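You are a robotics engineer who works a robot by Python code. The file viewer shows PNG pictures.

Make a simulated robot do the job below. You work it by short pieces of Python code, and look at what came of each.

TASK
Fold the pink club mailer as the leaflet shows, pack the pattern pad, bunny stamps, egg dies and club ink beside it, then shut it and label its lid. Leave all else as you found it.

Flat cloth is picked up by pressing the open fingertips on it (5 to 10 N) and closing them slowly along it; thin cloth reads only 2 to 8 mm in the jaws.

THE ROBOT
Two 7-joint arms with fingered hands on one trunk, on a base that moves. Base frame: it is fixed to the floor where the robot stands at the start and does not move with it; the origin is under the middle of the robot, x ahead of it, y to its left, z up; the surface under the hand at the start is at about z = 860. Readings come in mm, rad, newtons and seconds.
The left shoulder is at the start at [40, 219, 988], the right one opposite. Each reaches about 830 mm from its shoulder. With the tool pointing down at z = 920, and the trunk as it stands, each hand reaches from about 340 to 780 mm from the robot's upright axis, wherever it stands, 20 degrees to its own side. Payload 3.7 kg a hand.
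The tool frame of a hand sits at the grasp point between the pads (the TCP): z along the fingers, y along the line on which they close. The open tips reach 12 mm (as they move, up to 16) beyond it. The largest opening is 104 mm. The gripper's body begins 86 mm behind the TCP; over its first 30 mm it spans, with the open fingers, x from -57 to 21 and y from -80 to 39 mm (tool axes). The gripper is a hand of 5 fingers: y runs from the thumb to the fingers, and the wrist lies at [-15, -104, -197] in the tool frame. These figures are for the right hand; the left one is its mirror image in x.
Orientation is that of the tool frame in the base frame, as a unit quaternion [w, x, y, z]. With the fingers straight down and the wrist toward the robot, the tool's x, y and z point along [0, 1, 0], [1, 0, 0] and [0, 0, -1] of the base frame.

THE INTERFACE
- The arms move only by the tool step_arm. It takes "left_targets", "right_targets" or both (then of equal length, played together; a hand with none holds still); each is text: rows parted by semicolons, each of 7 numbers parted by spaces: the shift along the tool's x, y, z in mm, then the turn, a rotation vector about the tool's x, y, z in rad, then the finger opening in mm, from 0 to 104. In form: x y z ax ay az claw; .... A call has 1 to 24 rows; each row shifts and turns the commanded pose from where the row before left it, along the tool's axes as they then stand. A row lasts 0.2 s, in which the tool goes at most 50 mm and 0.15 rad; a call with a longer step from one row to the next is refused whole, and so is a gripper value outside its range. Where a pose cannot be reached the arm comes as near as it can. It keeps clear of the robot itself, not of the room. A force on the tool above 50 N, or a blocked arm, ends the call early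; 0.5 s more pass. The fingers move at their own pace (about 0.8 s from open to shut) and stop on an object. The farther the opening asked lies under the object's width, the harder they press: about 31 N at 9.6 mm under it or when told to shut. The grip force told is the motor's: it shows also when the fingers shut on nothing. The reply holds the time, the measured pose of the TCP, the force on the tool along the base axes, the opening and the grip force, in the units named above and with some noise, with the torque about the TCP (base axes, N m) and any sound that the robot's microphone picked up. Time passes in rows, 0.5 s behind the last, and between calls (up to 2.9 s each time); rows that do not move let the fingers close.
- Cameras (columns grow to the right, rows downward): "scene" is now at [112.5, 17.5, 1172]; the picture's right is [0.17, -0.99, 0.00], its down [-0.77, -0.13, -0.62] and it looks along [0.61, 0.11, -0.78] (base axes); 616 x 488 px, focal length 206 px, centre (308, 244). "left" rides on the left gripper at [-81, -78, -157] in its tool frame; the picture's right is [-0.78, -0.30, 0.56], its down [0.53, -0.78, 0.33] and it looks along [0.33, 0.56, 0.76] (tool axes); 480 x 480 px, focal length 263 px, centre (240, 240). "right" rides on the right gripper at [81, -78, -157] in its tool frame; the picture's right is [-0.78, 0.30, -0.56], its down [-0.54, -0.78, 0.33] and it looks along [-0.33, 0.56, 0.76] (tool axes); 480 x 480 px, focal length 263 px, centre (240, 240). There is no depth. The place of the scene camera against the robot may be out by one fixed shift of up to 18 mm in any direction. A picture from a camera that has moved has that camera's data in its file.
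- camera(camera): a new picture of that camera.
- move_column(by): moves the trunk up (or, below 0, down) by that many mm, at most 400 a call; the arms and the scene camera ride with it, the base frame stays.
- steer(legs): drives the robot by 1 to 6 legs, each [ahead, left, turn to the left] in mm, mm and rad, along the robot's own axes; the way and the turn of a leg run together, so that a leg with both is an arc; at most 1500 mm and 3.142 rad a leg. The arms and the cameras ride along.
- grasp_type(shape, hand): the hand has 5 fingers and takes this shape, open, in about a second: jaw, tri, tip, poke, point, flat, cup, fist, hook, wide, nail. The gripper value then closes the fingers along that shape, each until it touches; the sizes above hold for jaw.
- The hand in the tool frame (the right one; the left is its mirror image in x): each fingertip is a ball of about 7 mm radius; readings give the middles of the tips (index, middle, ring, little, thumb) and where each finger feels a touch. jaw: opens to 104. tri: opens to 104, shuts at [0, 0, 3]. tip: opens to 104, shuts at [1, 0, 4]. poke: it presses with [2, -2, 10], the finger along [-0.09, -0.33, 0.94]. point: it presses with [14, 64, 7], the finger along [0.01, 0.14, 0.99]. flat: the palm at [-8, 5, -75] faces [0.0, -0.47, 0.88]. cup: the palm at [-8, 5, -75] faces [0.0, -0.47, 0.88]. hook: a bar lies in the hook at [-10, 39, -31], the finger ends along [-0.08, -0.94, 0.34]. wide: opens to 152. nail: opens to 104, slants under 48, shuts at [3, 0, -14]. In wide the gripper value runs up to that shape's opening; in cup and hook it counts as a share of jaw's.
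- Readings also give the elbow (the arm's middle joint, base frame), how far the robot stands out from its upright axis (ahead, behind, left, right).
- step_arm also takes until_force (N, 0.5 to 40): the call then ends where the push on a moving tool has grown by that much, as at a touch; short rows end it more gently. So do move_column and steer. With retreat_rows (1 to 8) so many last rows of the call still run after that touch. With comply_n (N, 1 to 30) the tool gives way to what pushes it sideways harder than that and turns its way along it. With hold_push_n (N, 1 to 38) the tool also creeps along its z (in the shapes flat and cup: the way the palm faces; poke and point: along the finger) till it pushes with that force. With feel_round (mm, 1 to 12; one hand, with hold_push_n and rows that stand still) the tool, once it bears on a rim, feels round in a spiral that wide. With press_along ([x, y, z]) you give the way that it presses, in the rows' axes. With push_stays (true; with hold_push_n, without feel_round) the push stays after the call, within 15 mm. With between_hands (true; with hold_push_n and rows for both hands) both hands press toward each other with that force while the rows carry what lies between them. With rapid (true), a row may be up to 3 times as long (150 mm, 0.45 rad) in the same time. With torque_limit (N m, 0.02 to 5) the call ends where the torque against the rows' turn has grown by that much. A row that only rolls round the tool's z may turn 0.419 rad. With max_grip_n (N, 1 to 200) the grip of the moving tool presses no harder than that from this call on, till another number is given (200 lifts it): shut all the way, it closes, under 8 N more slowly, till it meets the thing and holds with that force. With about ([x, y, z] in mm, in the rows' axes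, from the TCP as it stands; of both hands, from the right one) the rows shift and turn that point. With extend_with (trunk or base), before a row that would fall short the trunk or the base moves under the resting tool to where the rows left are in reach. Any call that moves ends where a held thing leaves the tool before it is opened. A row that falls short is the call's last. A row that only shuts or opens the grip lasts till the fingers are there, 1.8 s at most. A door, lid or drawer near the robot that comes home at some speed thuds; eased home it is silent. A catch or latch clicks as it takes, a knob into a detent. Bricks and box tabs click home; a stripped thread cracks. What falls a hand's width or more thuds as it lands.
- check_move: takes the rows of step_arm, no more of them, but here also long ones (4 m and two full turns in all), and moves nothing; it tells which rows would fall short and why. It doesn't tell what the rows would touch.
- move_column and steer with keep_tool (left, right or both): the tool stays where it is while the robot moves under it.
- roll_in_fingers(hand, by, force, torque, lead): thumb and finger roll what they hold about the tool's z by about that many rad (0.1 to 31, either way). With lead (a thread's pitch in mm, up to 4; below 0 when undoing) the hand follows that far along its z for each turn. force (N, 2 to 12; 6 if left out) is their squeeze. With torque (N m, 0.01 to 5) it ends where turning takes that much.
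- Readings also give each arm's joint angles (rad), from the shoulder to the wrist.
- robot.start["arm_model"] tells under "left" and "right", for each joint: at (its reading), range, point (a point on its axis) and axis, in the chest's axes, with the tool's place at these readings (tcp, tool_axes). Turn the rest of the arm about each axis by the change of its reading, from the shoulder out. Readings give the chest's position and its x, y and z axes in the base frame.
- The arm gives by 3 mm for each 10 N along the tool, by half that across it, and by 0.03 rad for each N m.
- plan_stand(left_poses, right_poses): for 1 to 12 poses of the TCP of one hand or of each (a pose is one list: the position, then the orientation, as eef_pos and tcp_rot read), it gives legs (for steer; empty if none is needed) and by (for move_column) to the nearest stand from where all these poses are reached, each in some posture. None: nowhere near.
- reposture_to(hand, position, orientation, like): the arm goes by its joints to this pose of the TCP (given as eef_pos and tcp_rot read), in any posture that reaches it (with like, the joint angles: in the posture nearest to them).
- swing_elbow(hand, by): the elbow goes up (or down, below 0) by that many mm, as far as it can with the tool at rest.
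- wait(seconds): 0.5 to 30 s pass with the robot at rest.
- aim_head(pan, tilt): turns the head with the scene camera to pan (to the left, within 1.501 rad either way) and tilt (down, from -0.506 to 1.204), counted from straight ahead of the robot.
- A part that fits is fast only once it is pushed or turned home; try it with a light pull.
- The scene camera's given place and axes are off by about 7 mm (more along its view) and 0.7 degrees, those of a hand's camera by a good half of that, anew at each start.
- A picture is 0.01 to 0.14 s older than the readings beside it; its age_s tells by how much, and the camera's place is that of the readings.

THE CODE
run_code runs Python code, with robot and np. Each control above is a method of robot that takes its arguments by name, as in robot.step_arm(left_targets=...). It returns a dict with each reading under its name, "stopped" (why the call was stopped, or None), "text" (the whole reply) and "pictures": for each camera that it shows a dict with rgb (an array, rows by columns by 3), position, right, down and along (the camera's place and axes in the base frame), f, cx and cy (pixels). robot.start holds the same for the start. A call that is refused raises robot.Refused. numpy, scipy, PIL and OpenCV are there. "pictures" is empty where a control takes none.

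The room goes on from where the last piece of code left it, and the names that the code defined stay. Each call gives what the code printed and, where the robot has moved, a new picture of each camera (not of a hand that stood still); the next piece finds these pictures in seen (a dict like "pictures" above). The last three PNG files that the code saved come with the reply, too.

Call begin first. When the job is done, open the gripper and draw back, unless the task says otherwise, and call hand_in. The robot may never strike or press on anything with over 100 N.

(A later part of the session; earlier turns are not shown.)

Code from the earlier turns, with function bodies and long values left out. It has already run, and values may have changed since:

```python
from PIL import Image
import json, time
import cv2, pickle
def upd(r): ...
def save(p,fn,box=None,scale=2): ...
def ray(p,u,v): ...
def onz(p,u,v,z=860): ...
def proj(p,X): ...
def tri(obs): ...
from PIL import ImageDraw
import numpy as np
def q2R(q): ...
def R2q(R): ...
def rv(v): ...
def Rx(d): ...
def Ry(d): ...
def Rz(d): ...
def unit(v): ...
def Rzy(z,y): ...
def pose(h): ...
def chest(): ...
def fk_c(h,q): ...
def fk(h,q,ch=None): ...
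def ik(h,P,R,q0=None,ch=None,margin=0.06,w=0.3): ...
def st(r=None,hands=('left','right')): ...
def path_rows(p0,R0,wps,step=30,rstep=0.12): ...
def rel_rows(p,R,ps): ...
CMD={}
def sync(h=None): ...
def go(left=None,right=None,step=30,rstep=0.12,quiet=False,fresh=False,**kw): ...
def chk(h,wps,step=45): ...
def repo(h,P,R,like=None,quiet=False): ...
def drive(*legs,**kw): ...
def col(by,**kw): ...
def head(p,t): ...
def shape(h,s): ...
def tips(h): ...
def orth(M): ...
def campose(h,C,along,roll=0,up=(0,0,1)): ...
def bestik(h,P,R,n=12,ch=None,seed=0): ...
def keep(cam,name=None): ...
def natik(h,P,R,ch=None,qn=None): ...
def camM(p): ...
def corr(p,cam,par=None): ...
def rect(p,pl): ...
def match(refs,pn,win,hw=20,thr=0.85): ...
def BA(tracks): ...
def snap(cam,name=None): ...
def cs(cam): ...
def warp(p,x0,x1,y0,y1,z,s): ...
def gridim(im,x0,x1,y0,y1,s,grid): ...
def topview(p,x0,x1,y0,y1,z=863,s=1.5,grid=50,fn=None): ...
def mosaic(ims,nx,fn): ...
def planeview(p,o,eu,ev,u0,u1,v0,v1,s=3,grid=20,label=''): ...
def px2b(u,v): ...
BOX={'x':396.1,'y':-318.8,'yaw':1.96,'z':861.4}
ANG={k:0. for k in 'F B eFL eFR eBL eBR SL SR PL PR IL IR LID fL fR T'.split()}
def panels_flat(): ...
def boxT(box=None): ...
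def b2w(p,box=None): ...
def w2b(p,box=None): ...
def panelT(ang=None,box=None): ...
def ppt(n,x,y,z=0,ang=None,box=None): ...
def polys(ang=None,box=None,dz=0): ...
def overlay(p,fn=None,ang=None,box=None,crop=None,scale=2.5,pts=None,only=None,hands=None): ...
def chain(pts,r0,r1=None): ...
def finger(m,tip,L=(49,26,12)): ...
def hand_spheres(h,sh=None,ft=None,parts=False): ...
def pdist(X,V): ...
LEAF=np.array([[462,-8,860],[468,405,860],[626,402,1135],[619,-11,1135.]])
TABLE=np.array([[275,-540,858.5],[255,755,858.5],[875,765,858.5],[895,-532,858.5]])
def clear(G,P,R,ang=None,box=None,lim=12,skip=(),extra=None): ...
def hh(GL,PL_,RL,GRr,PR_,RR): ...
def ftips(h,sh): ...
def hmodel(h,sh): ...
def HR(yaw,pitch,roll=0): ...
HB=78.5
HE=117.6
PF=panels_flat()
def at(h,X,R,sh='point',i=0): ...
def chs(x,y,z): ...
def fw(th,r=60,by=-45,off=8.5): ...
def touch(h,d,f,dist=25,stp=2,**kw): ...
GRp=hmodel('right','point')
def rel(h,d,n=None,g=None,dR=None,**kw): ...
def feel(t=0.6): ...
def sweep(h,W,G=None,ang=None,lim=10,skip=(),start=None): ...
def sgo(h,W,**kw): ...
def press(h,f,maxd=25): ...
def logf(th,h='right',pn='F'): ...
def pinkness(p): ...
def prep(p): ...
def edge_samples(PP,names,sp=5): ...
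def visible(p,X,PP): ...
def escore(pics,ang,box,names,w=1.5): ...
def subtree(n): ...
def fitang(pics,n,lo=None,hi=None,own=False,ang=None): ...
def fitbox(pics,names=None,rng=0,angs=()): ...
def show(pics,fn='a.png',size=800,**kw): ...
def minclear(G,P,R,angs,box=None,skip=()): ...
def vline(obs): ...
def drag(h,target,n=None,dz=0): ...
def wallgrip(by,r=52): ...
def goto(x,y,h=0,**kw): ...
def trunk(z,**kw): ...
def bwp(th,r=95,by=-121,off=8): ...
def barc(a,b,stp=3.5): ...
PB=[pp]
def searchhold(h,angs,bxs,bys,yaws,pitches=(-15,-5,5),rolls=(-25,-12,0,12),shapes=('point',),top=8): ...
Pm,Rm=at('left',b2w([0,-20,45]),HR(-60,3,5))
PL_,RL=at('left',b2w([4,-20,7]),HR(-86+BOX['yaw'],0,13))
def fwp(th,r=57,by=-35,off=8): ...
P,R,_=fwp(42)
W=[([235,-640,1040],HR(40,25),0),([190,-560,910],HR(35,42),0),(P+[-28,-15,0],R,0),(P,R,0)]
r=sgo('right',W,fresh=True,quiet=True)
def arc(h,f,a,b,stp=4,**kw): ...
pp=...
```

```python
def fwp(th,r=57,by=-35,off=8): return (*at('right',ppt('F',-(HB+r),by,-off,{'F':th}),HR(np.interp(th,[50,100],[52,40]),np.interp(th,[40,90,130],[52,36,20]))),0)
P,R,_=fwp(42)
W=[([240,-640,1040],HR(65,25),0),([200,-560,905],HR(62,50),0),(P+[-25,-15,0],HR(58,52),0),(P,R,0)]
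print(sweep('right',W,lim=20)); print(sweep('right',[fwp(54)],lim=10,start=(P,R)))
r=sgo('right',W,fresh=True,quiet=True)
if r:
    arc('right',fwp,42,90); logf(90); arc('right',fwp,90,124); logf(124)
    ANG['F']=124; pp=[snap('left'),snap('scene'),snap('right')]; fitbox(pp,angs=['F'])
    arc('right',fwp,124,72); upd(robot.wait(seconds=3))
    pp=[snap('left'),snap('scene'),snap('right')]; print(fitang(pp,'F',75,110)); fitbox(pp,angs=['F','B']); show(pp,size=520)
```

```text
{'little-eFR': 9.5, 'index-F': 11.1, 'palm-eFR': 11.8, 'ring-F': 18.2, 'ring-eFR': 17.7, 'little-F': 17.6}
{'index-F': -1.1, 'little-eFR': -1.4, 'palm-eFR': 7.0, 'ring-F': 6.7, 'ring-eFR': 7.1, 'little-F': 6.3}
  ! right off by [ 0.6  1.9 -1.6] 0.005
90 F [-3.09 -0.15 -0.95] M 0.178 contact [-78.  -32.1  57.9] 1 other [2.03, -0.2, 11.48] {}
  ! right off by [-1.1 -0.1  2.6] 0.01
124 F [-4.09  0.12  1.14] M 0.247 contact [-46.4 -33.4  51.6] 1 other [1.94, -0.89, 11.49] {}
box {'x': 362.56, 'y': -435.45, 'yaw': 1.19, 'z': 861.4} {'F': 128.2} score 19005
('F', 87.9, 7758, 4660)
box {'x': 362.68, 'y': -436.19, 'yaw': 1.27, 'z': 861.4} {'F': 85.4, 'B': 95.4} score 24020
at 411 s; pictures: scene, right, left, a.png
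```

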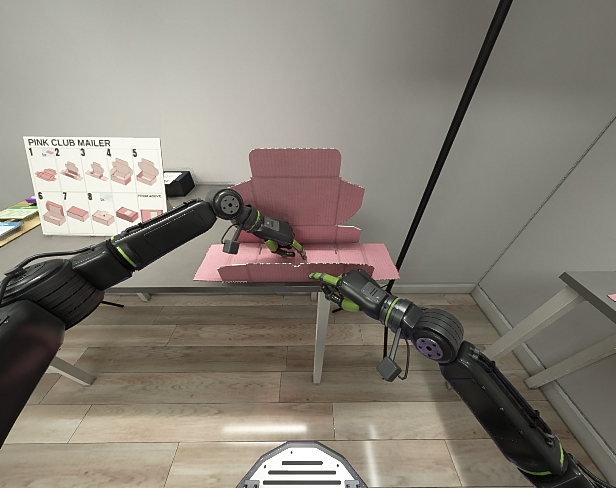

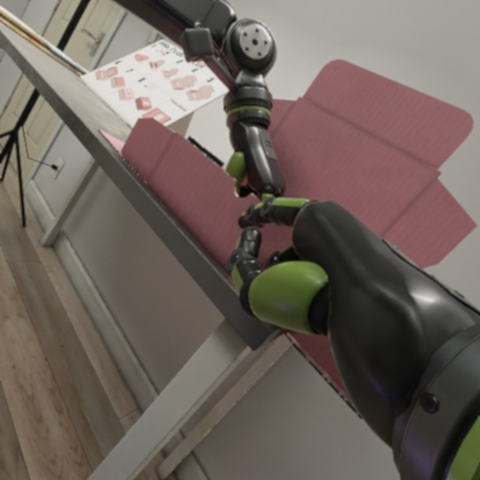

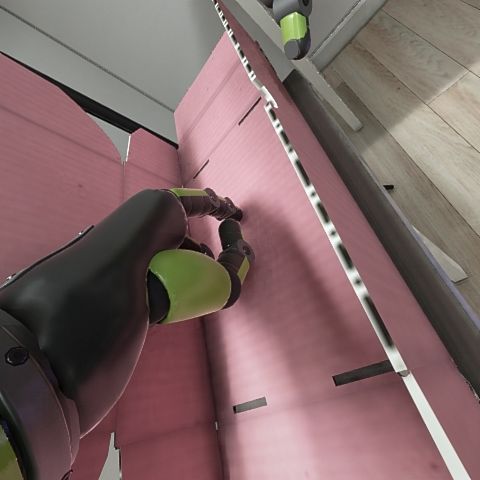

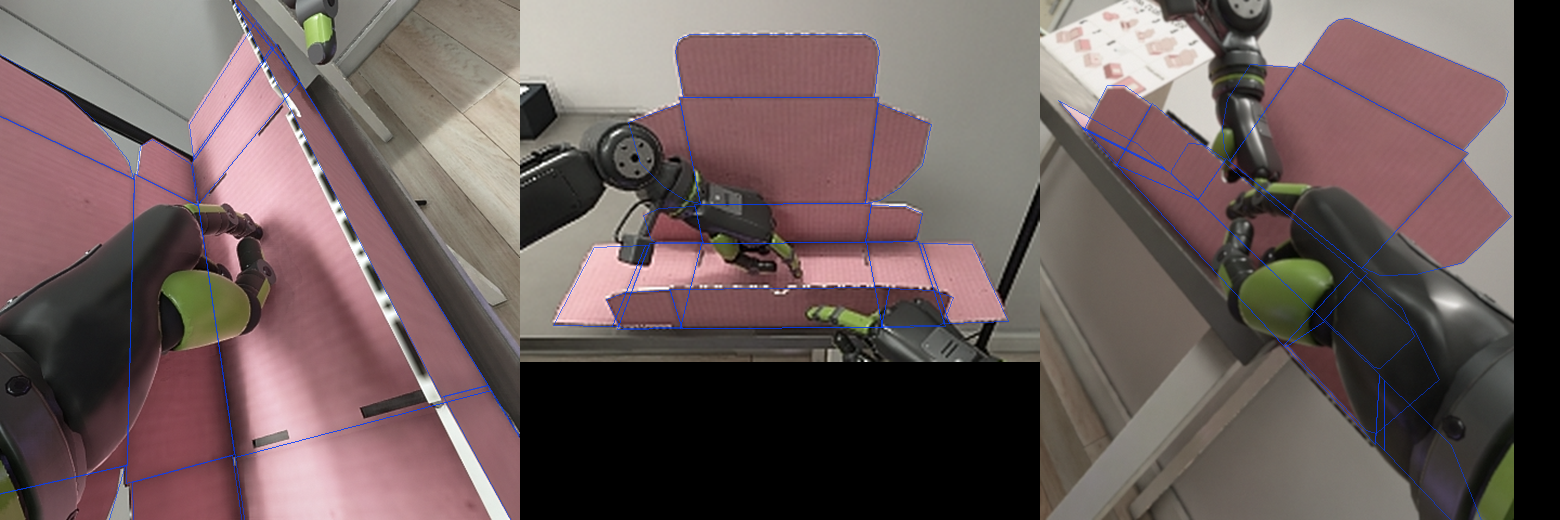

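```python
lib6='''
HZ=1.4; TK=1.4
def panelT(ang=None,box=None):
    a=dict(ANG); a.update(ang or {}); T={}
    for n,(par,pt,ax,poly) in PF.items():
        if par is None: T[n]=boxT(box); continue
        R,t=T[par]; Ri=rv(np.array(ax)*np.radians(a[n])); p=np.array([*pt,HZ])
        T[n]=(R@Ri,R@(p-Ri@p)+t)
    return T
def local_edges(sp=5):
    E={}
    for n,(par,pt,ax,poly) in PF.items():
        V=np.array(poly,float); c=V.mean(0); L=[]
        hinges=[(PF[k][1],PF[k][2]) for k in PF if k==n and par or PF[k][0]==n]
        loops=[(V,1)]
        if n=='base': loops+=[(np.array([(sx*25,sy*112),(sx*57,sy*112),(sx*57,sy*116.6),(sx*25,sy*116.6)],float),-1) for sx in(1,-1) for sy in(1,-1)]
        for V,sg in loops:
            c=V.mean(0)
            for a,b in zip(V,np.roll(V,-1,0)):
                l=np.linalg.norm(b-a); d=(b-a)/l; o=np.array([d[1],-d[0]]); o*=np.sign(o@(a-c))*sg
                cre=sg>0 and any(abs(abs(d@np.array(x[:2]))-1)<1e-3 and abs((a-np.array(p))@o)<1.5 for p,x in hinges)
                k=max(1,int(l/sp))
                for t in (np.arange(k)+.5)/k:
                    x=a+t*(b-a)
                    if n=='F' and abs(x[1])<12 and x[0]<-140: continue
                    L.append([*x,*d,*o,cre])
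        E[n]=np.array(L,float)
    return E
LE=local_edges()
def escore(pics,ang,box,names,w=1.5):
    T=panelT(ang,box); PP={n:np.array([[*v,0] for v in PF[n][3]],float)@T[n][0].T+T[n][1] for n in PF}; tot=0
    for p in pics:
        Xs=[];Ds=[];Ws=[]
        for n in names:
            R,t=T[n]; E=LE[n]; X=E[:,:2]@R[:,:2].T+t; D=E[:,2:4]@R[:,:2].T; O=E[:,4:6]@R[:,:2].T
            s=np.sign((p['position']-t)@R[:,2]); side=(((p['position']-X)*O).sum(1)>0)&(E[:,6]==0)
            Xs+=[X+s*TK*R[:,2],(X-s*TK*R[:,2])[side]]; Ds+=[D,D[side]]; Ws+=[np.where(E[:,6]>0,0.4,np.where(side,0.6,1.0)),np.full(side.sum(),0.6)]
        X=np.vstack(Xs);D=np.vstack(Ds);Wt=np.concatenate(Ws)
        F=prep(p); ok=visible(p,X,PP)&((X-p['position'])@p['along']>20)
        if not ok.any(): continue
        a=proj(p,X[ok]); t=proj(p,X[ok]+D[ok])-a; ln=np.linalg.norm(t,axis=1)+1e-9; n=np.stack([-t[:,1],t[:,0]],1)/ln[:,None]
        def smp(q): return cv2.remap(F,(q[:,0]-.5).astype(np.float32)[None],(q[:,1]-.5).astype(np.float32)[None],cv2.INTER_LINEAR,borderMode=cv2.BORDER_REPLICATE)[0]
        A,B=smp(a+n*w*0.8),smp(a-n*w*0.8); ins=(a[:,0]>2)&(a[:,1]>2)&(a[:,0]<F.shape[1]-2)&(a[:,1]<F.shape[0]-2)
        A2,B2=smp(a+n*(w+2.5)),smp(a-n*(w+2.5))
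        s=np.linalg.norm(A-B,axis=1); pk=np.maximum(np.maximum(A[:,0],B[:,0]),np.maximum(A2[:,0],B2[:,0]))/60
        tot+=(ins*Wt[ok]*(60*np.tanh(s/60)*pk**2-4)*np.minimum(ln,1.0)).sum()
    return tot
def overlay(p,fn=None,ang=None,box=None,crop=None,scale=2.5,pts=None,only=None,hands=None):
    im=Image.fromarray(p['rgb']); PP=polys(ang,box); T=panelT(ang,box)
    if crop is None: crop=(0,0,im.width,im.height)
    im=im.crop(crop); im=im.resize((int(im.width*scale),int(im.height*scale)),Image.LANCZOS); d=ImageDraw.Draw(im,'RGBA')
    for n in PF:
        if only is not None and n not in only: continue
        R,t=T[n]; E=LE[n]; X=E[:,:2]@R[:,:2].T+t; D=E[:,2:4]@R[:,:2].T; X=X+np.sign((p['position']-t)@R[:,2])*TK*R[:,2]
        ok=visible(p,X,PP)&((X-p['position'])@p['along']>20)
        for a,b in zip((proj(p,X[ok]-D[ok]*1.5)-crop[:2])*scale,(proj(p,X[ok]+D[ok]*1.5)-crop[:2])*scale): d.line([tuple(a),tuple(b)],fill=(0,60,255,200),width=1)
    for X in (pts if pts is not None else []):
        u,v=(proj(p,X)-crop[:2])*scale; d.ellipse([u-3,v-3,u+3,v+3],outline=(255,255,0,255))
    if fn: im.save(fn)
    return im
'''
open('lib6.py','w').write(lib6); exec(lib6)
b0=dict(BOX);a0=dict(ANG)
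for HZ in(-1.4,0,1.4,2.5):
    print('HZ',HZ)
    for pq,aa in((pp,{'F':87,'B':95,'LID':0}),(PB[2],{'F':55,'B':95,'LID':0}),(PB[1],{'F':55,'B':130,'LID':0})):
        BOX.update(b0); BOX['x']=365; ANG.update(aa); fitbox(pq,angs=['F','B','LID'])
BOX.update(b0);ANG.update(a0)
```

```text
HZ -1.4
box {'x': 362.29, 'y': -435.86, 'yaw': 1.12, 'z': 861.4} {'F': 86.0, 'B': 94.4, 'LID': -0.4} score 19124
box {'x': 366.36, 'y': -436.22, 'yaw': 1.38, 'z': 861.4} {'F': 54.2, 'B': 93.4, 'LID': 1.5} score 20307
box {'x': 367.96, 'y': -437.14, 'yaw': 1.06, 'z': 861.4} {'F': 53.1, 'B': 127.7, 'LID': 2.3} score 21966
HZ 0
box {'x': 362.82, 'y': -435.99, 'yaw': 1.14, 'z': 861.4} {'F': 86.3, 'B': 94.7, 'LID': -0.2} score 19535
box {'x': 366.74, 'y': -436.88, 'yaw': 1.32, 'z': 861.4} {'F': 54.7, 'B': 94.7, 'LID': 0.4} score 21127
box {'x': 367.86, 'y': -436.96, 'yaw': 1.22, 'z': 861.4} {'F': 53.8, 'B': 128.3, 'LID': 2.0} score 21778
HZ 1.4
box {'x': 364.6, 'y': -435.86, 'yaw': 1.14, 'z': 861.4} {'F': 85.7, 'B': 98.3, 'LID': -4.8} score 18579
box {'x': 366.96, 'y': -436.89, 'yaw': 1.35, 'z': 861.4} {'F': 55.3, 'B': 95.7, 'LID': -0.2} score 19895
box {'x': 368.15, 'y': -436.98, 'yaw': 1.17, 'z': 861.4} {'F': 54.4, 'B': 129.7, 'LID': 0.9} score 21027
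HZ 2.5
box {'x': 364.8, 'y': -435.86, 'yaw': 1.12, 'z': 861.4} {'F': 86.1, 'B': 99.6, 'LID': -6.6} score 17022
box {'x': 366.83, 'y': -437.06, 'yaw': 1.39, 'z': 861.4} {'F': 55.6, 'B': 95.6, 'LID': 0.5} score 18032
box {'x': 368.19, 'y': -438.33, 'yaw': 1.18, 'z': 861.4} {'F': 57.4, 'B': 130.5, 'LID': 0.4} score 19751
at 411 s; pictures: none, as the robot has not moved
```

```python
HZ=0; ANG.update(F=86.3,B=94.7,LID=0); BOX.update(x=366.5,y=-435,yaw=1.0)
print(clear(hand_spheres('left'),*pose('left'),{'F':133},lim=12))
arc('right',fwp,72,129); logf(129); arc('right',fwp,129,72); upd(robot.wait(seconds=3))
def look(angs=(),cams=('left','scene','right'),fn='a.png',size=520,rng=0,scan=()):
    global pp
    pp=[snap(c) for c in cams]
    for s_ in scan: print(fitang(pp,*s_))
    fitbox(pp,angs=list(angs),rng=rng); show(pp,fn,size=size)
BOX['x']=363; look(['F','B'],scan=[('F',75,110)])
```

```text
{'index-base': -0.5, 'index-table': 2.4, 'thumb-base': 11.6, 'thumb-F': 1.4}
  ! right off by [0.4 2.3 1.5] 0.01
129 F [-3.66 -0.24  1.22] M 0.222 contact [-41.  -31.1  48.2] 1 other [1.95, -0.12, 11.37] {}
('F', 95.3, 5786, 2642)
box {'x': 362.45, 'y': -435.55, 'yaw': 0.96, 'z': 861.4} {'F': 95.8, 'B': 94.3} score 19748
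at 422 s; pictures: scene, right, a.png
```

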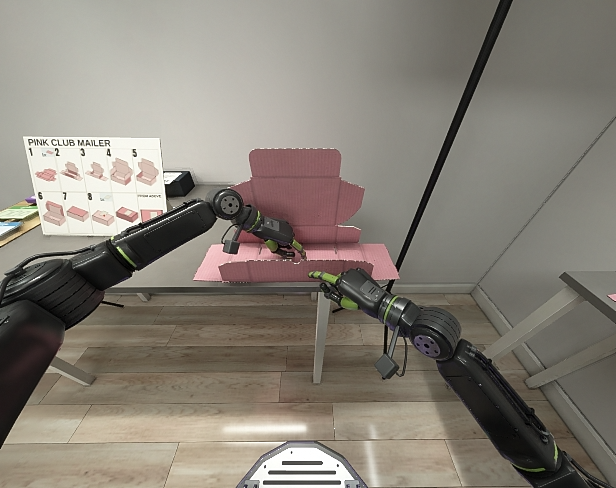

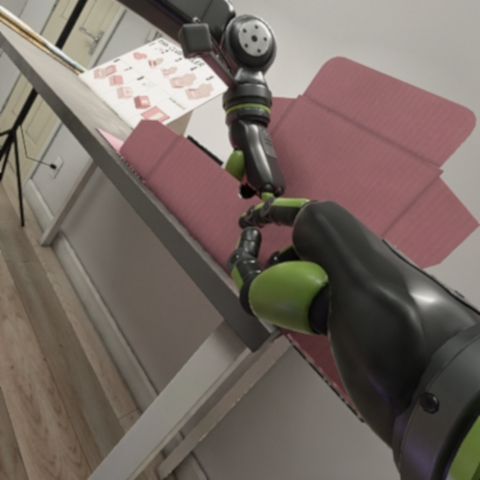

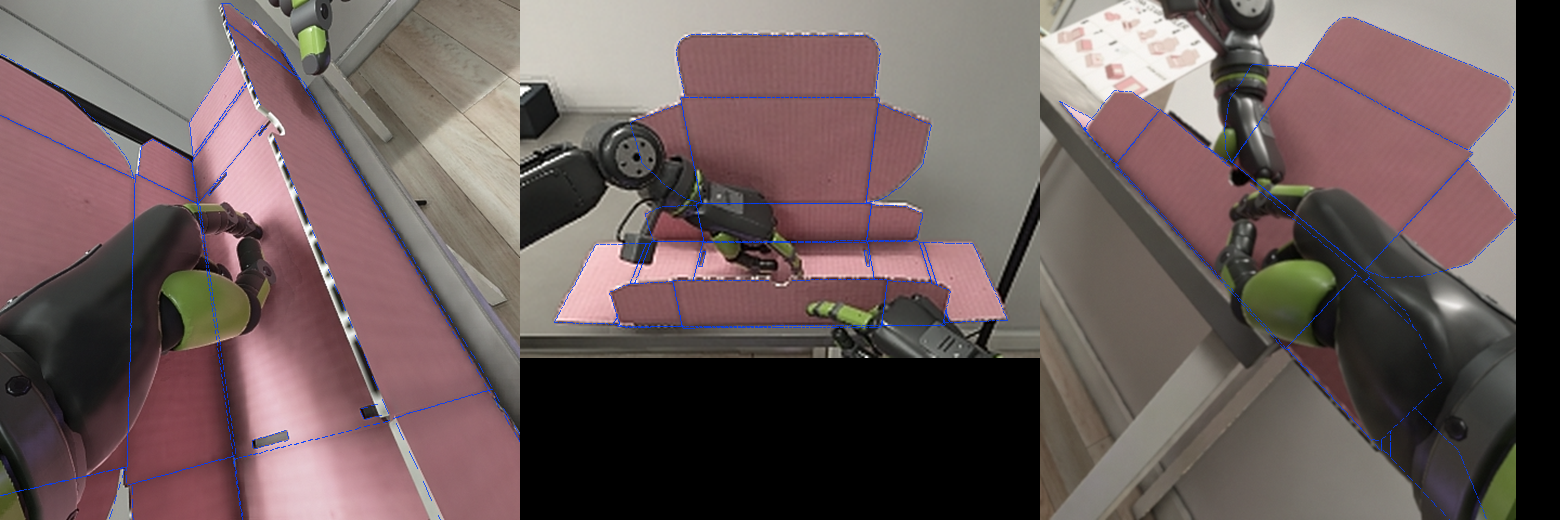

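```python
lib7='''
import itertools
def wrist_ok(h,P,R):
    c,C=chest(); sh=c+C@[38,219 if h=='left' else -219,0]
    W=P+R@np.array([15 if h=='left' else -15,-104,-197.]); return np.linalg.norm(W-sh,axis=-1)
def plan(h,states,sh='point',fi=0,yaws=None,pitches=range(-20,71,10),rolls=(-20,0,20),other=True,pref=None,cap=12,G=None,ft=None,verbose=True,touchR=14,extra=None,wr=(235,585)):
    """states: list of (X fingertip, ang, allowed panels). returns list of (yaw,pitch,roll)"""
    G=G or hmodel(h,sh); ft=ftips(h,sh)[fi] if ft is None else ft
    Sx=np.vstack(list(G.values())); lab=np.concatenate([[k]*len(v) for k,v in G.items()]); keep_=(np.arange(len(Sx))%2==0)|(Sx[:,3]<9); Sx=Sx[keep_]; lab=lab[keep_]
    L=Sx[:,:3]-ft; dt=np.linalg.norm(L,axis=1)
    O=np.array(list(itertools.product(yaws,pitches,rolls)),float); Rs=np.array([HR(*o) for o in O]); off=np.einsum('oij,sj->osi',Rs,L)
    oh='left' if h=='right' else 'right'
    if other:
        Go=np.vstack(list(hand_spheres(oh).values()))[::2]; Po,Ro=pose(oh); Xo=Po+Go[:,:3]@Ro.T
    C=[];Why=[]
    for X,ang,allow in states:
        PP=polys(ang); PP['leaf']=LEAF; PP['table']=TABLE; PP.update(extra or {}); Y=(X+off).reshape(-1,3); best=np.full(len(O),99.); why=np.array(['']*len(O),object)
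        for n,V in PP.items():
            d=pdist(Y,V).reshape(len(O),-1)-Sx[:,3]-1.5
            if n in allow: d=d+np.clip((45-dt)*0.35,0,None)+np.where(dt<touchR,30,0)
            m=d.min(1); u=m<best; why[u]=[n+':'+l for l in lab[d.argmin(1)][u]]; best=np.minimum(best,m)
        if other:
            from scipy.spatial import cKDTree
            dd,ii=cKDTree(Xo).query(Y); m=((dd-Go[ii,3]).reshape(len(O),-1)-Sx[:,3]).min(1)-8; why[m<best]='hand'; best=np.minimum(best,m)
        w=wrist_ok(h,X-Rs@ft,Rs)
        c=np.clip(cap-best,0,None)**2+np.clip(wr[0]-w,0,None)*5+np.clip(w-wr[1],0,None)*5
        if pref is not None: c=c+(((O-pref)/[25,15,10])**2).sum(1)
        C.append(c); Why.append((best,why,w))
    Dm=(((O[:,None]-O[None])/[9,7,7])**2).sum(2); acc=C[0]; bk=[]
    for c in C[1:]: t=acc[:,None]+Dm; bk.append(t.argmin(0)); acc=t.min(0)+c
    i=[int(acc.argmin())]
    for b in bk[::-1]: i.append(int(b[i[-1]]))
    i=i[::-1]
    if verbose:
        for k,j in enumerate(i): print(k,O[j],'clear %.1f'%Why[k][0][j],Why[k][1][j],'wrist %d'%Why[k][2][j])
    return O[i]
def mkpath(h,Xf,ths,O,sh='point',fi=0,g=0):
    def f(t):
        o=[np.interp(t,ths,O[:,k]) for k in range(3)]; return (*at(h,Xf(t),HR(*o),sh,fi),g)
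    return f
def earX(n,r=52,z=34,off=8):
    sx=-1 if n[1]=='F' else 1; sy=1 if n[2]=='L' else -1
    return lambda t: ppt(n,sx*(HB+z),sy*(HE+r),-off,{n:t,n[1]:np.interp(t,[0,45],[ANG[n[1]]+1,91.5])})
'''
open('lib7.py','w').write(lib7); exec(lib7)
ths=[-15,10,35,60,85,110,130]
t0=time.time()
Xf=earX('eFR'); O=plan('right',[(Xf(t),{'eFR':max(t,0),'F':92},['eFR']) for t in ths],yaws=range(20,131,10),pref=[70,25,0]); eFR=mkpath('right',Xf,ths,O)
Xf=earX('eBR'); O=plan('right',[(Xf(t),{'eBR':max(t,0),'eFR':90,'F':92,'B':92},['eBR']) for t in ths],yaws=range(20,131,10),pref=[70,25,0]); print(time.time()-t0)
```

```text
0 [60. 20.  0.] clear 20.9 eFR:index wrist 375
1 [60. 20.  0.] clear 11.1 eFR:index wrist 397
2 [70. 20.  0.] clear 14.6 eFR:index wrist 452
3 [70. 20.  0.] clear 16.8 eFR:index wrist 464
4 [70. 20.  0.] clear 16.8 eFR:index wrist 467
5 [70. 20.  0.] clear 15.2 eFR:index wrist 462
6 [70. 20.  0.] clear 12.0 eFR:index wrist 453
0 [20. 10. 20.] clear 5.2 eBR:thumb wrist 471
1 [50. 10. 20.] clear 7.2 eBR:thumb wrist 555
2 [60. 20. 20.] clear 14.3 eBR:thumb wrist 557
3 [70. 20.  0.] clear 15.0 eBR:index wrist 533
4 [70. 20.  0.] clear 16.5 eBR:index wrist 518
5 [70. 20.  0.] clear 16.5 eBR:index wrist 513
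6 [70. 20.  0.] clear 11.9 eFR:thumb wrist 516
4.789288759231567
at 422 s; pictures: none, as the robot has not moved
```

```python
P,R=CMD['right']; W=[(P+[-12,-40,0],R,0),(eFR(-15)[0]+[-15,0,0],eFR(-15)[1],0),eFR(-15)]
print(sweep('right',W,lim=15)); print(chk('right',W+[eFR(t) for t in range(0,131,15)]))
r=sgo('right',W,fresh=True,quiet=True)
if r:
    arc('right',eFR,-15,45,5); logf(45,'right','eFR'); ANG['eFR']=45; look(['F','eFR'],fn='b.png')
    arc('right',eFR,45,123,5); logf(123,'right','eFR'); ANG['eFR']=123; look(['F','eFR'],fn='c.png')
    arc('right',eFR,123,65,6); upd(robot.wait(seconds=2)); ANG['eFR']=90; look(['F','eFR'],scan=[('eFR',70,120)])
```

```text
{'index-eFR': 12.1}
every row is in reach
right fingertips at the last pose, as now bent (base frame): [[335.0, -535.0, 893.0], [328.0, -622.0, 923.0], [341.0, -632.0, 927.0], [352.0, -637.0, 931.0], [318.0, -571.0, 907.0]]
  ! right off by [ 0.  -1.8 -2.4] 0.009
45 F [-1.54 -1.08  0.14] M 0.098 contact [ -40.6 -157.    27.5] 1 other [0.74, 1.09, 12.03] {}
box {'x': 363.11, 'y': -436.29, 'yaw': 1.13, 'z': 861.4} {'F': 95.6, 'eFR': 42.4} score 18831
  ! right off by [-0.6  2.4 -1.9] 0.008
123 F [ 0.77 -0.73  0.22] M 0.056 contact [-31.8 -85.3  27.2] 1 other [1.09, 1.35, 12.04] {}
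box {'x': 363.65, 'y': -435.19, 'yaw': 1.02, 'z': 861.4} {'F': 91.5, 'eFR': 125.7} score 19171
('eFR', 84.2, 1465, 905)
box {'x': 363.64, 'y': -437.09, 'yaw': 1.11, 'z': 861.4} {'F': 90.5, 'eFR': 87.0} score 18949
at 437 s; pictures: scene, right, b.png, c.png, a.png
```

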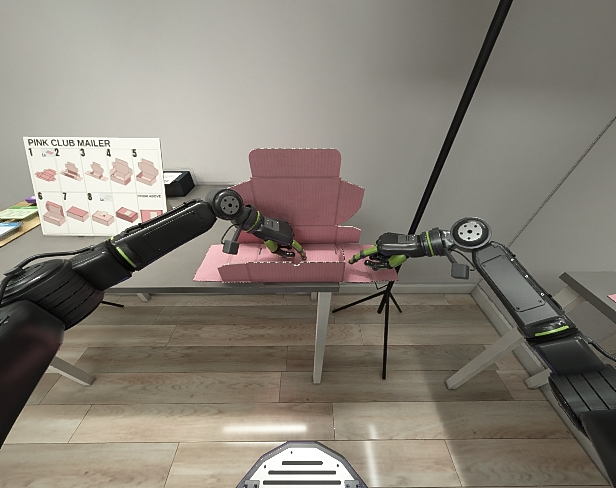

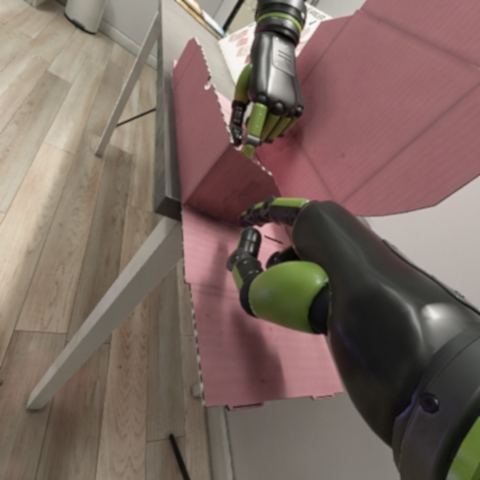

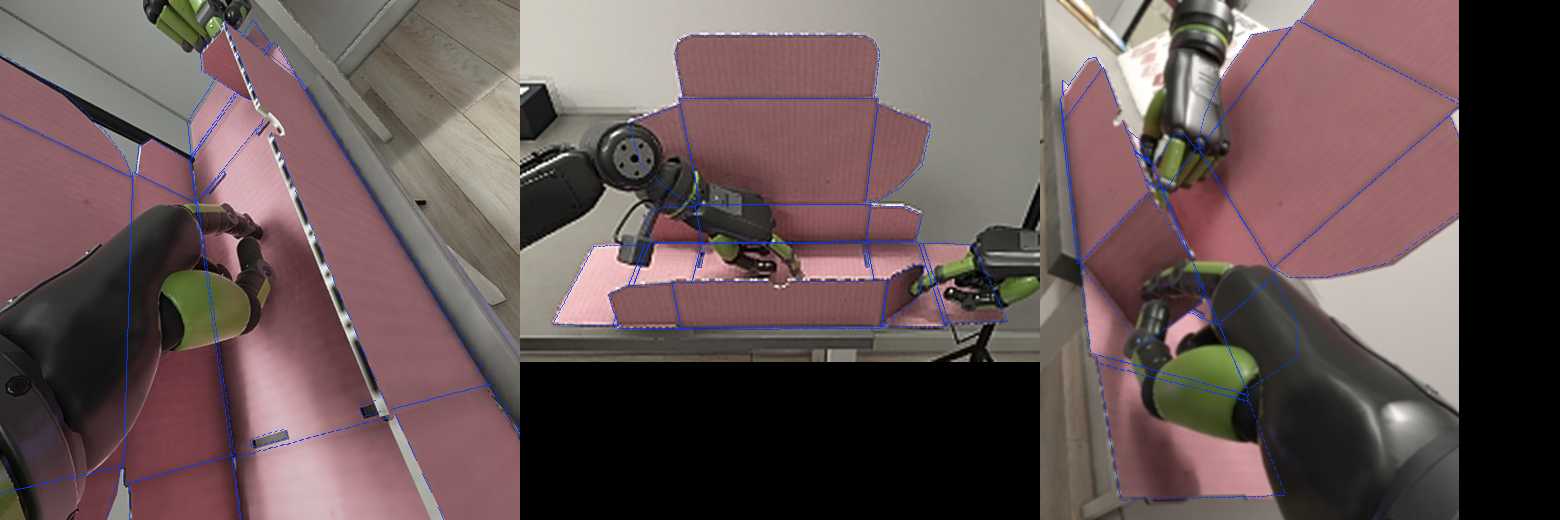

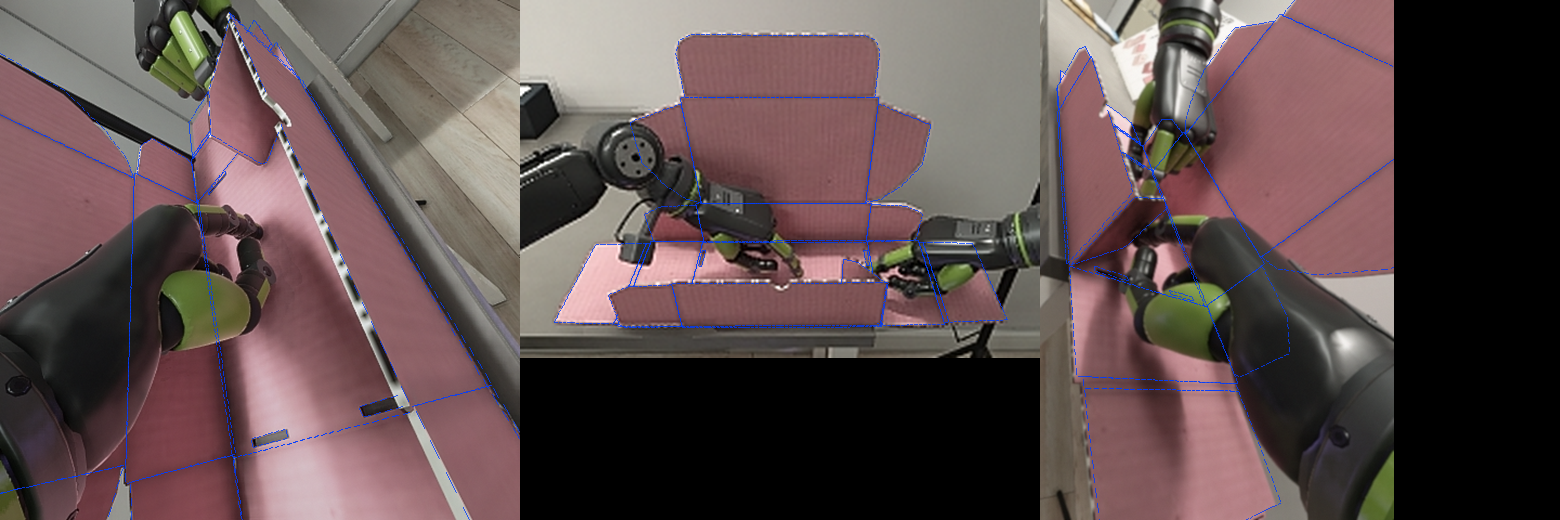

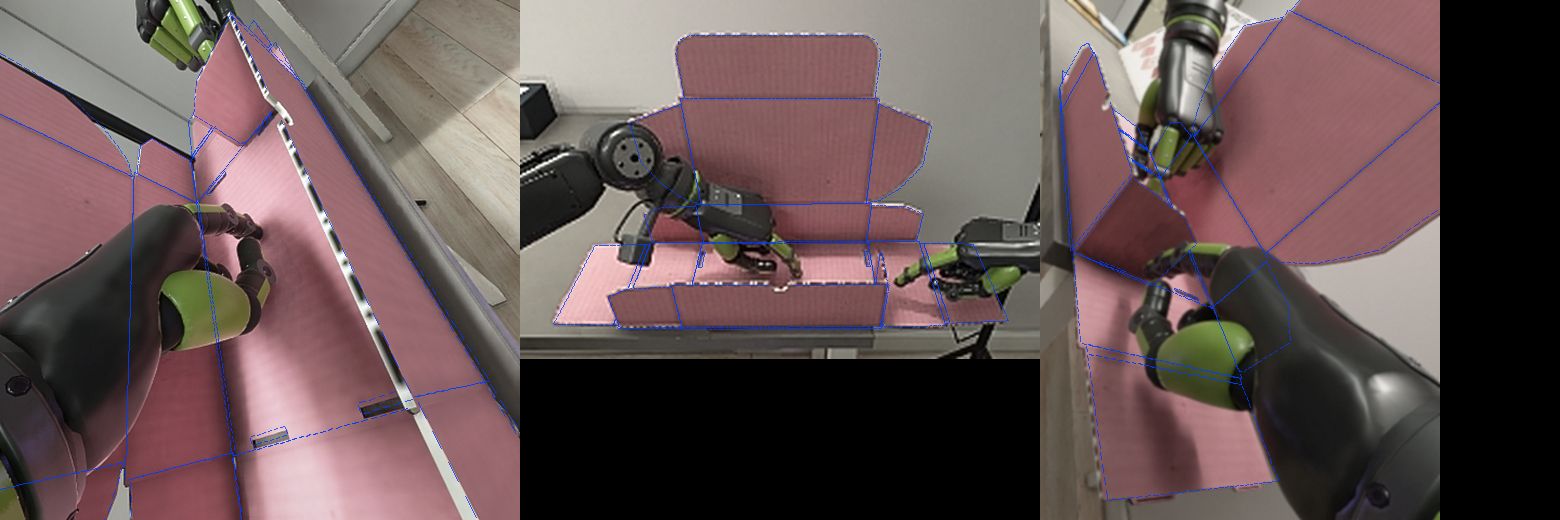

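```python
arc('right',eFR,65,127,6); upd(robot.wait(seconds=0.5)); arc('right',eFR,127,65,6); upd(robot.wait(seconds=1)); look(['F','eFR'],scan=[('eFR',70,120)],fn='b.png')
sync('right'); rel('right',[0,-50,70],quiet=True)
rel('left',[0,0,22],3,quiet=True)
goto(-85,-450,keep_tool='both'); head(-0.1,0.8)
look(['F','B','eFR'])
PL_,RL=at('left',b2w([0,-20,7]),HR(-86+BOX['yaw'],0,13))
go(left=[(PL_+[0,0,10],RL,0)],fresh=True,quiet=True); press('left',11)
Xf=earX('eBR'); O=plan('right',[(Xf(t),{'eBR':max(t,0),'B':92},['eBR']) for t in ths],yaws=range(40,131,10),pref=[80,25,0]); eBR=mkpath('right',Xf,ths,O)
```

```text
('eFR', 95.4, 1631, 856)
box {'x': 363.6, 'y': -437.28, 'yaw': 1.13, 'z': 861.4} {'F': 89.4, 'eFR': 98.7} score 20237
base [-87.1, -451.4, -0.006] None
box {'x': 363.76, 'y': -438.13, 'yaw': 1.15, 'z': 861.4} {'F': 89.2, 'B': 94.0, 'eFR': 96.3} score 22159
  ! left off by [ 0.  -1.2 17.5] 0.002
touch left stopped in row 8 (left hand): the force on the tool changed by as much as was asked; the commanded pose now lies on the row's line, as far along as the tool got tip [ 364.5 -459.3  869.4] F [0.1, -0.3, 0.8] {'left_touch': [[-15.7, 64.4, 5.9], None, None, None, None]}
  ! left off by [0.4 0.3 4.3] 0.012
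  ! left off by [0.4 0.6 3.7] 0.019
  ! left off by [1.1 0.3 6.2] 0.02
press left [0.17, 2.29, 10.26] [  1.2 -21.2   7.7]
0 [90. 20.  0.] clear 13.5 eBR:thumb wrist 566
1 [100.  20.   0.] clear 10.4 eBR:index wrist 581
2 [90. 20.  0.] clear 14.3 eBR:index wrist 525
3 [80. 20.  0.] clear 15.9 eBR:index wrist 468
4 [80. 20.  0.] clear 16.8 eBR:index wrist 452
5 [80. 20.  0.] clear 16.1 eBR:index wrist 446
6 [70. 20.  0.] clear 12.6 fR:little wrist 409
at 457 s; pictures: scene, right, left, b.png, a.png
```

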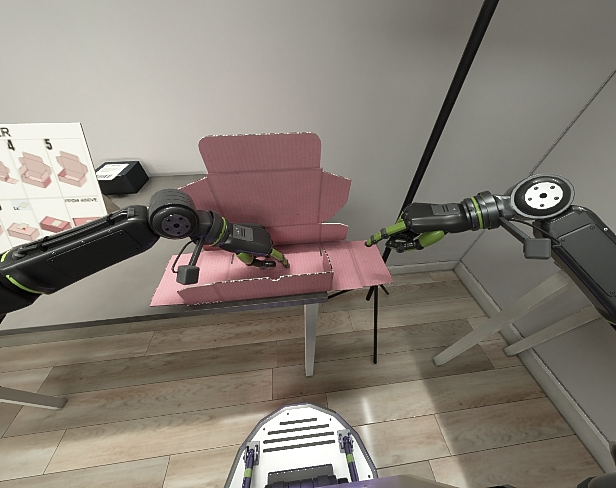

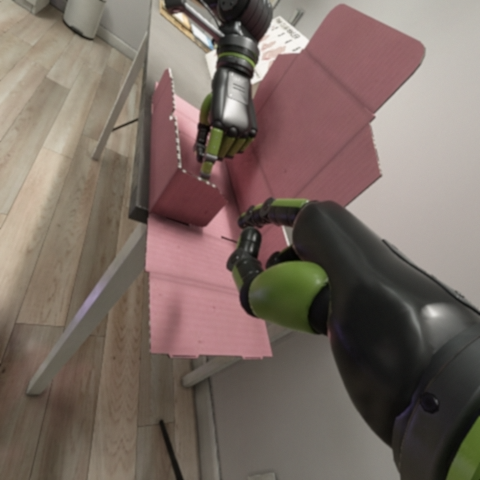

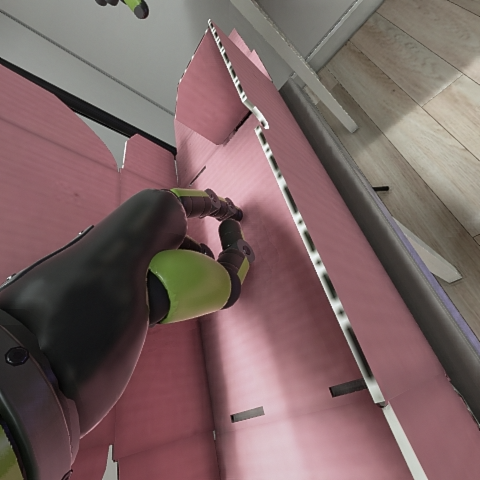

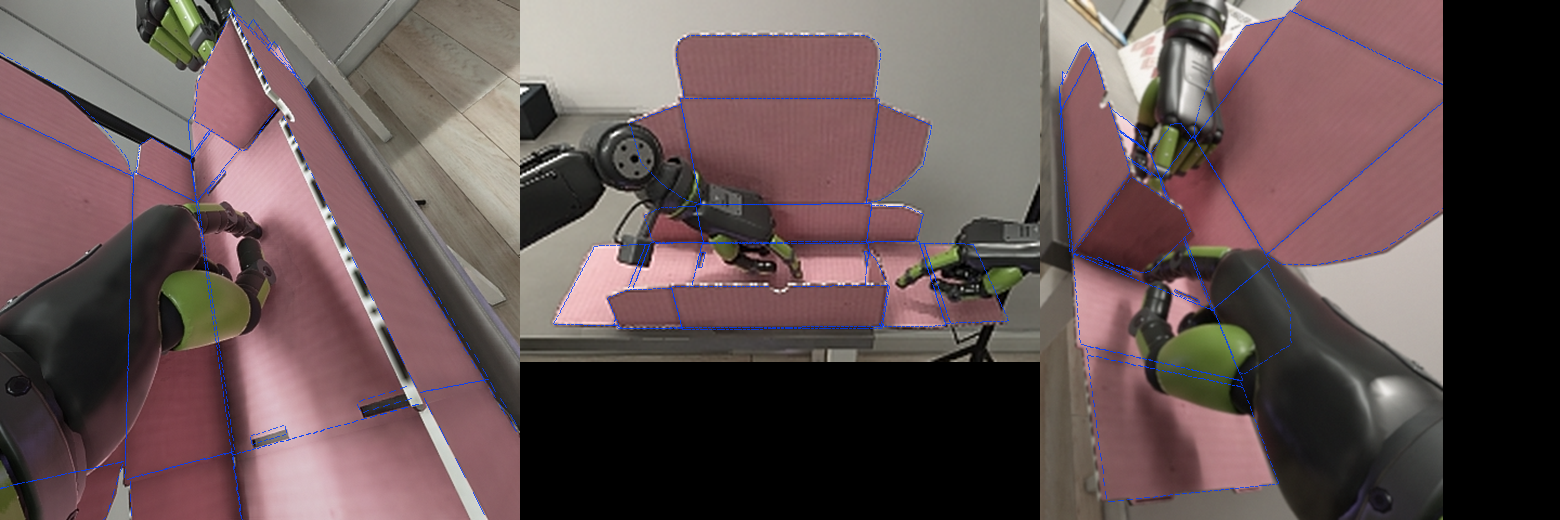

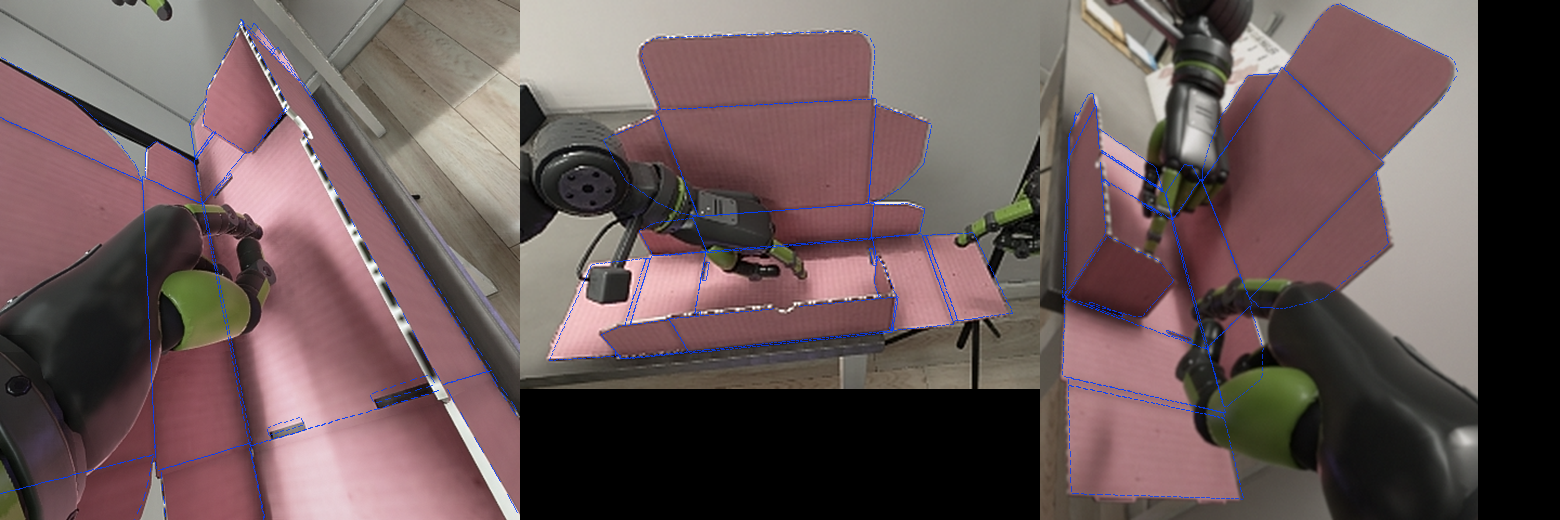

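```python
P,R,_=eBR(-15); W=[(pose('right')[0]+[20,-35,-40],HR(80,20),0),(P+[3,-50,8],R,0),(P,R,0)]
print(sweep('right',W,lim=15)); print(chk('right',W+[eBR(t) for t in range(0,131,15)]))
r=sgo('right',W,fresh=True,quiet=True)
if r:
    sync('right'); arc('right',eBR,-15,45,5); logf(45,'right','eBR')
    arc('right',eBR,45,124,5); logf(124,'right','eBR'); ANG['eBR']=124; look(['B','eBR'],fn='b.png')
    arc('right',eBR,124,65,6); upd(robot.wait(seconds=2)); ANG['eBR']=90; look(['B','eBR','eFR'],scan=[('eBR',70,120)])
```

```text
{'index-eBR': 11.9, 'thumb-eBR': 14.7}
every row is in reach
right fingertips at the last pose, as now bent (base frame): [[394.0, -538.0, 895.0], [395.0, -626.0, 925.0], [408.0, -634.0, 929.0], [420.0, -639.0, 933.0], [381.0, -575.0, 909.0]]
45 F [ 0.52 -1.03 -0.02] M 0.054 contact [  41.1 -153.4   29.8] 1 other [0.16, 1.73, 10.73] {}
124 F [ 0.02 -0.79  0.29] M 0.032 contact [ 34.9 -88.3  30.8] 1 other [0.16, 0.72, 10.33] {}
box {'x': 364.24, 'y': -437.18, 'yaw': 1.12, 'z': 861.4} {'B': 89.4, 'eBR': 125.3} score 22802
('eBR', 85.6, 2591, 963)
box {'x': 364.21, 'y': -437.08, 'yaw': 1.09, 'z': 861.4} {'B': 87.9, 'eBR': 87.9, 'eFR': 97.3} score 22420
at 473 s; pictures: scene, right, b.png, a.png
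```

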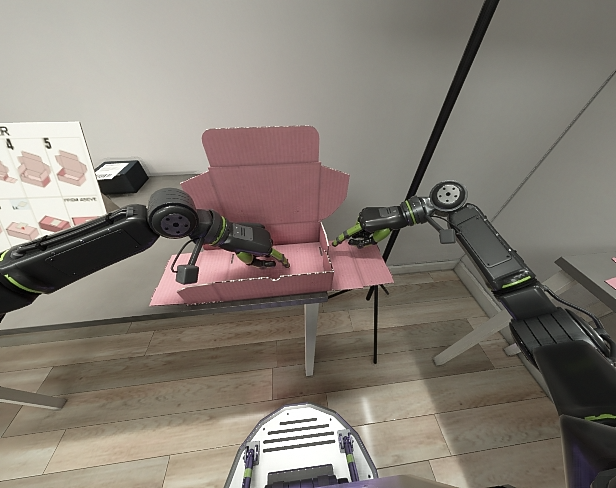

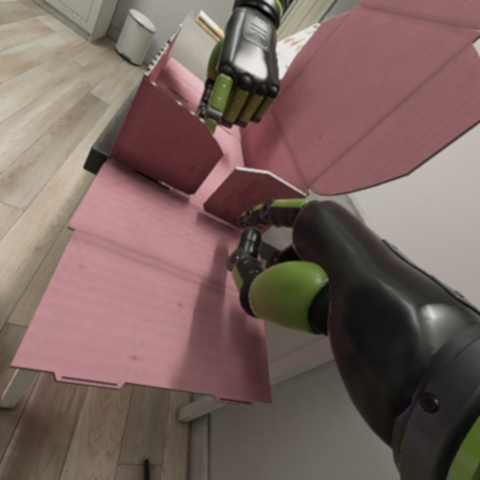

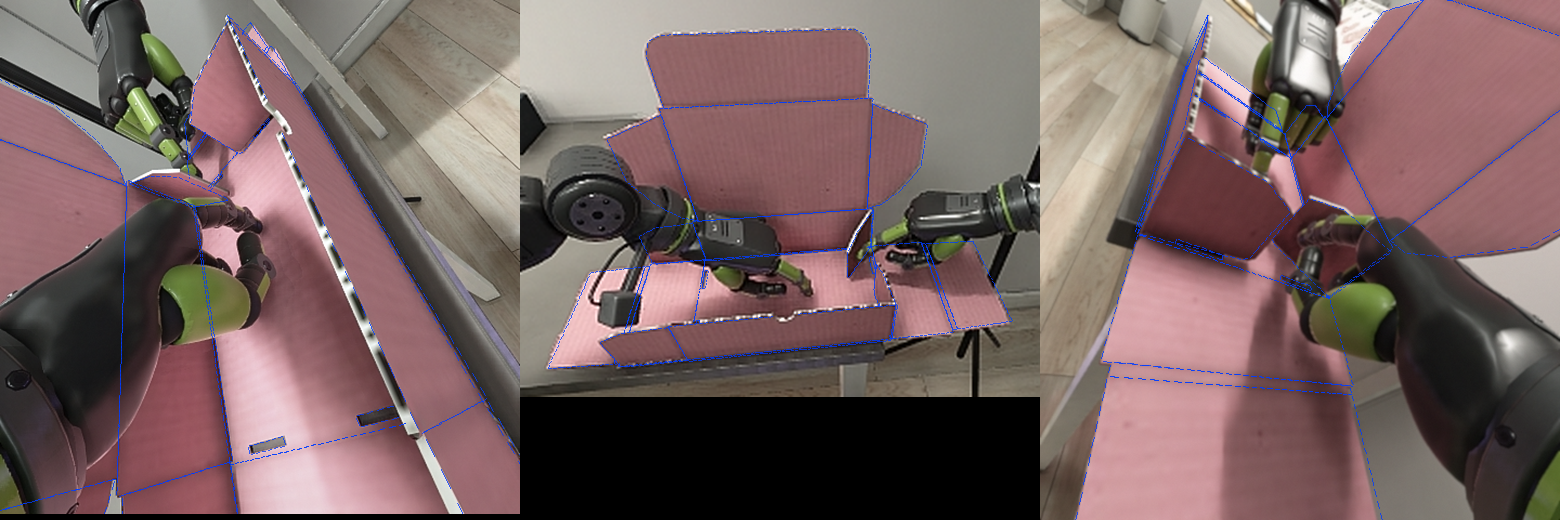

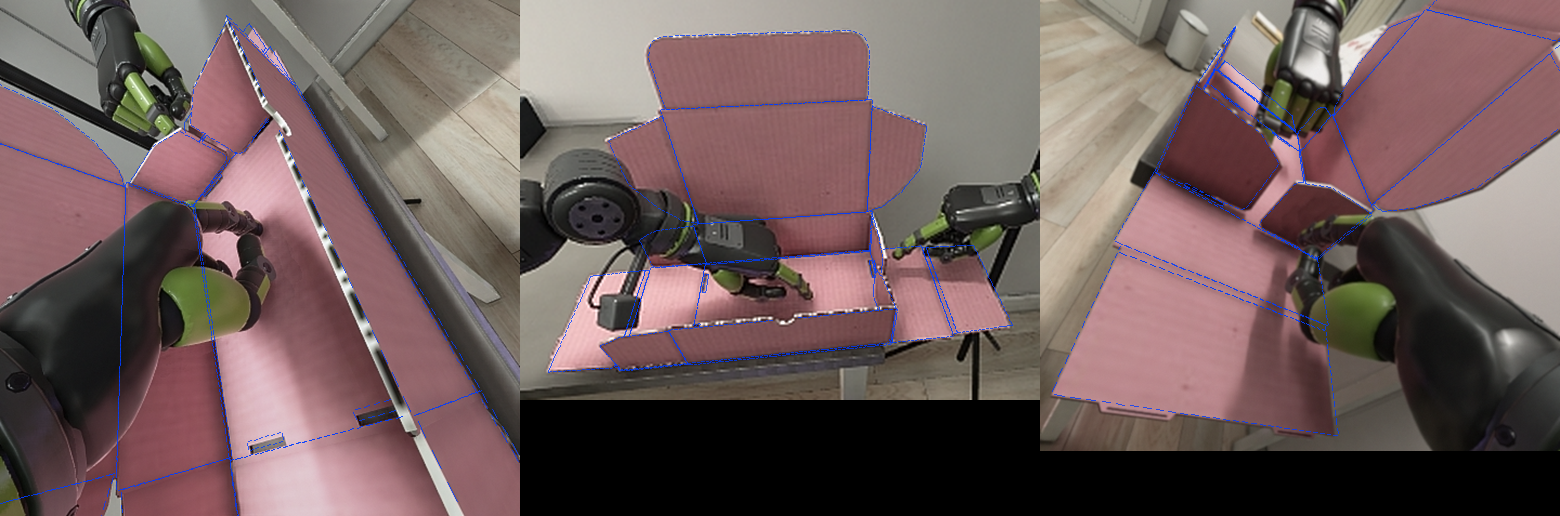

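```python
sync('right'); rel('right',[-10,-50,90],quiet=True)
rel('left',[0,0,25],3,quiet=True); P,R=pose('left')
W=[(P+[-10,10,90],R,0),(b2w([-30,230,120]),HR(-70,20),0)]; print(sweep('left',W,lim=15)); sgo('left',W,fresh=True,quiet=True)
ANG['eBR']=87
searchhold('right',[{'eFL':0,'eBL':0},{'eFL':128,'eBL':128}],(0,),(10,25),(70,85),pitches=(-10,0),rolls=(-13,0),top=4)
look(['B','F','eBR','eFR','SL','SR'])
```

```text
! right off by [-1.9 -3.5 -0.3] 0.003
{}
(28.4, 'point', 0, 25, 85, -10, -13, 'thumb-base')
(28.4, 'point', 0, 10, 85, -10, -13, 'thumb-base')
(26.5, 'point', 0, 25, 70, -10, -13, 'thumb-F')
(26.5, 'point', 0, 10, 70, -10, -13, 'thumb-F')
box {'x': 363.96, 'y': -435.68, 'yaw': 1.15, 'z': 861.4} {'B': 89.1, 'F': 89.9, 'eBR': 86.7, 'eFR': 94.6, 'SL': -0.0, 'SR': -1.2} score 27994
at 478 s; pictures: scene, right, left, a.png
```

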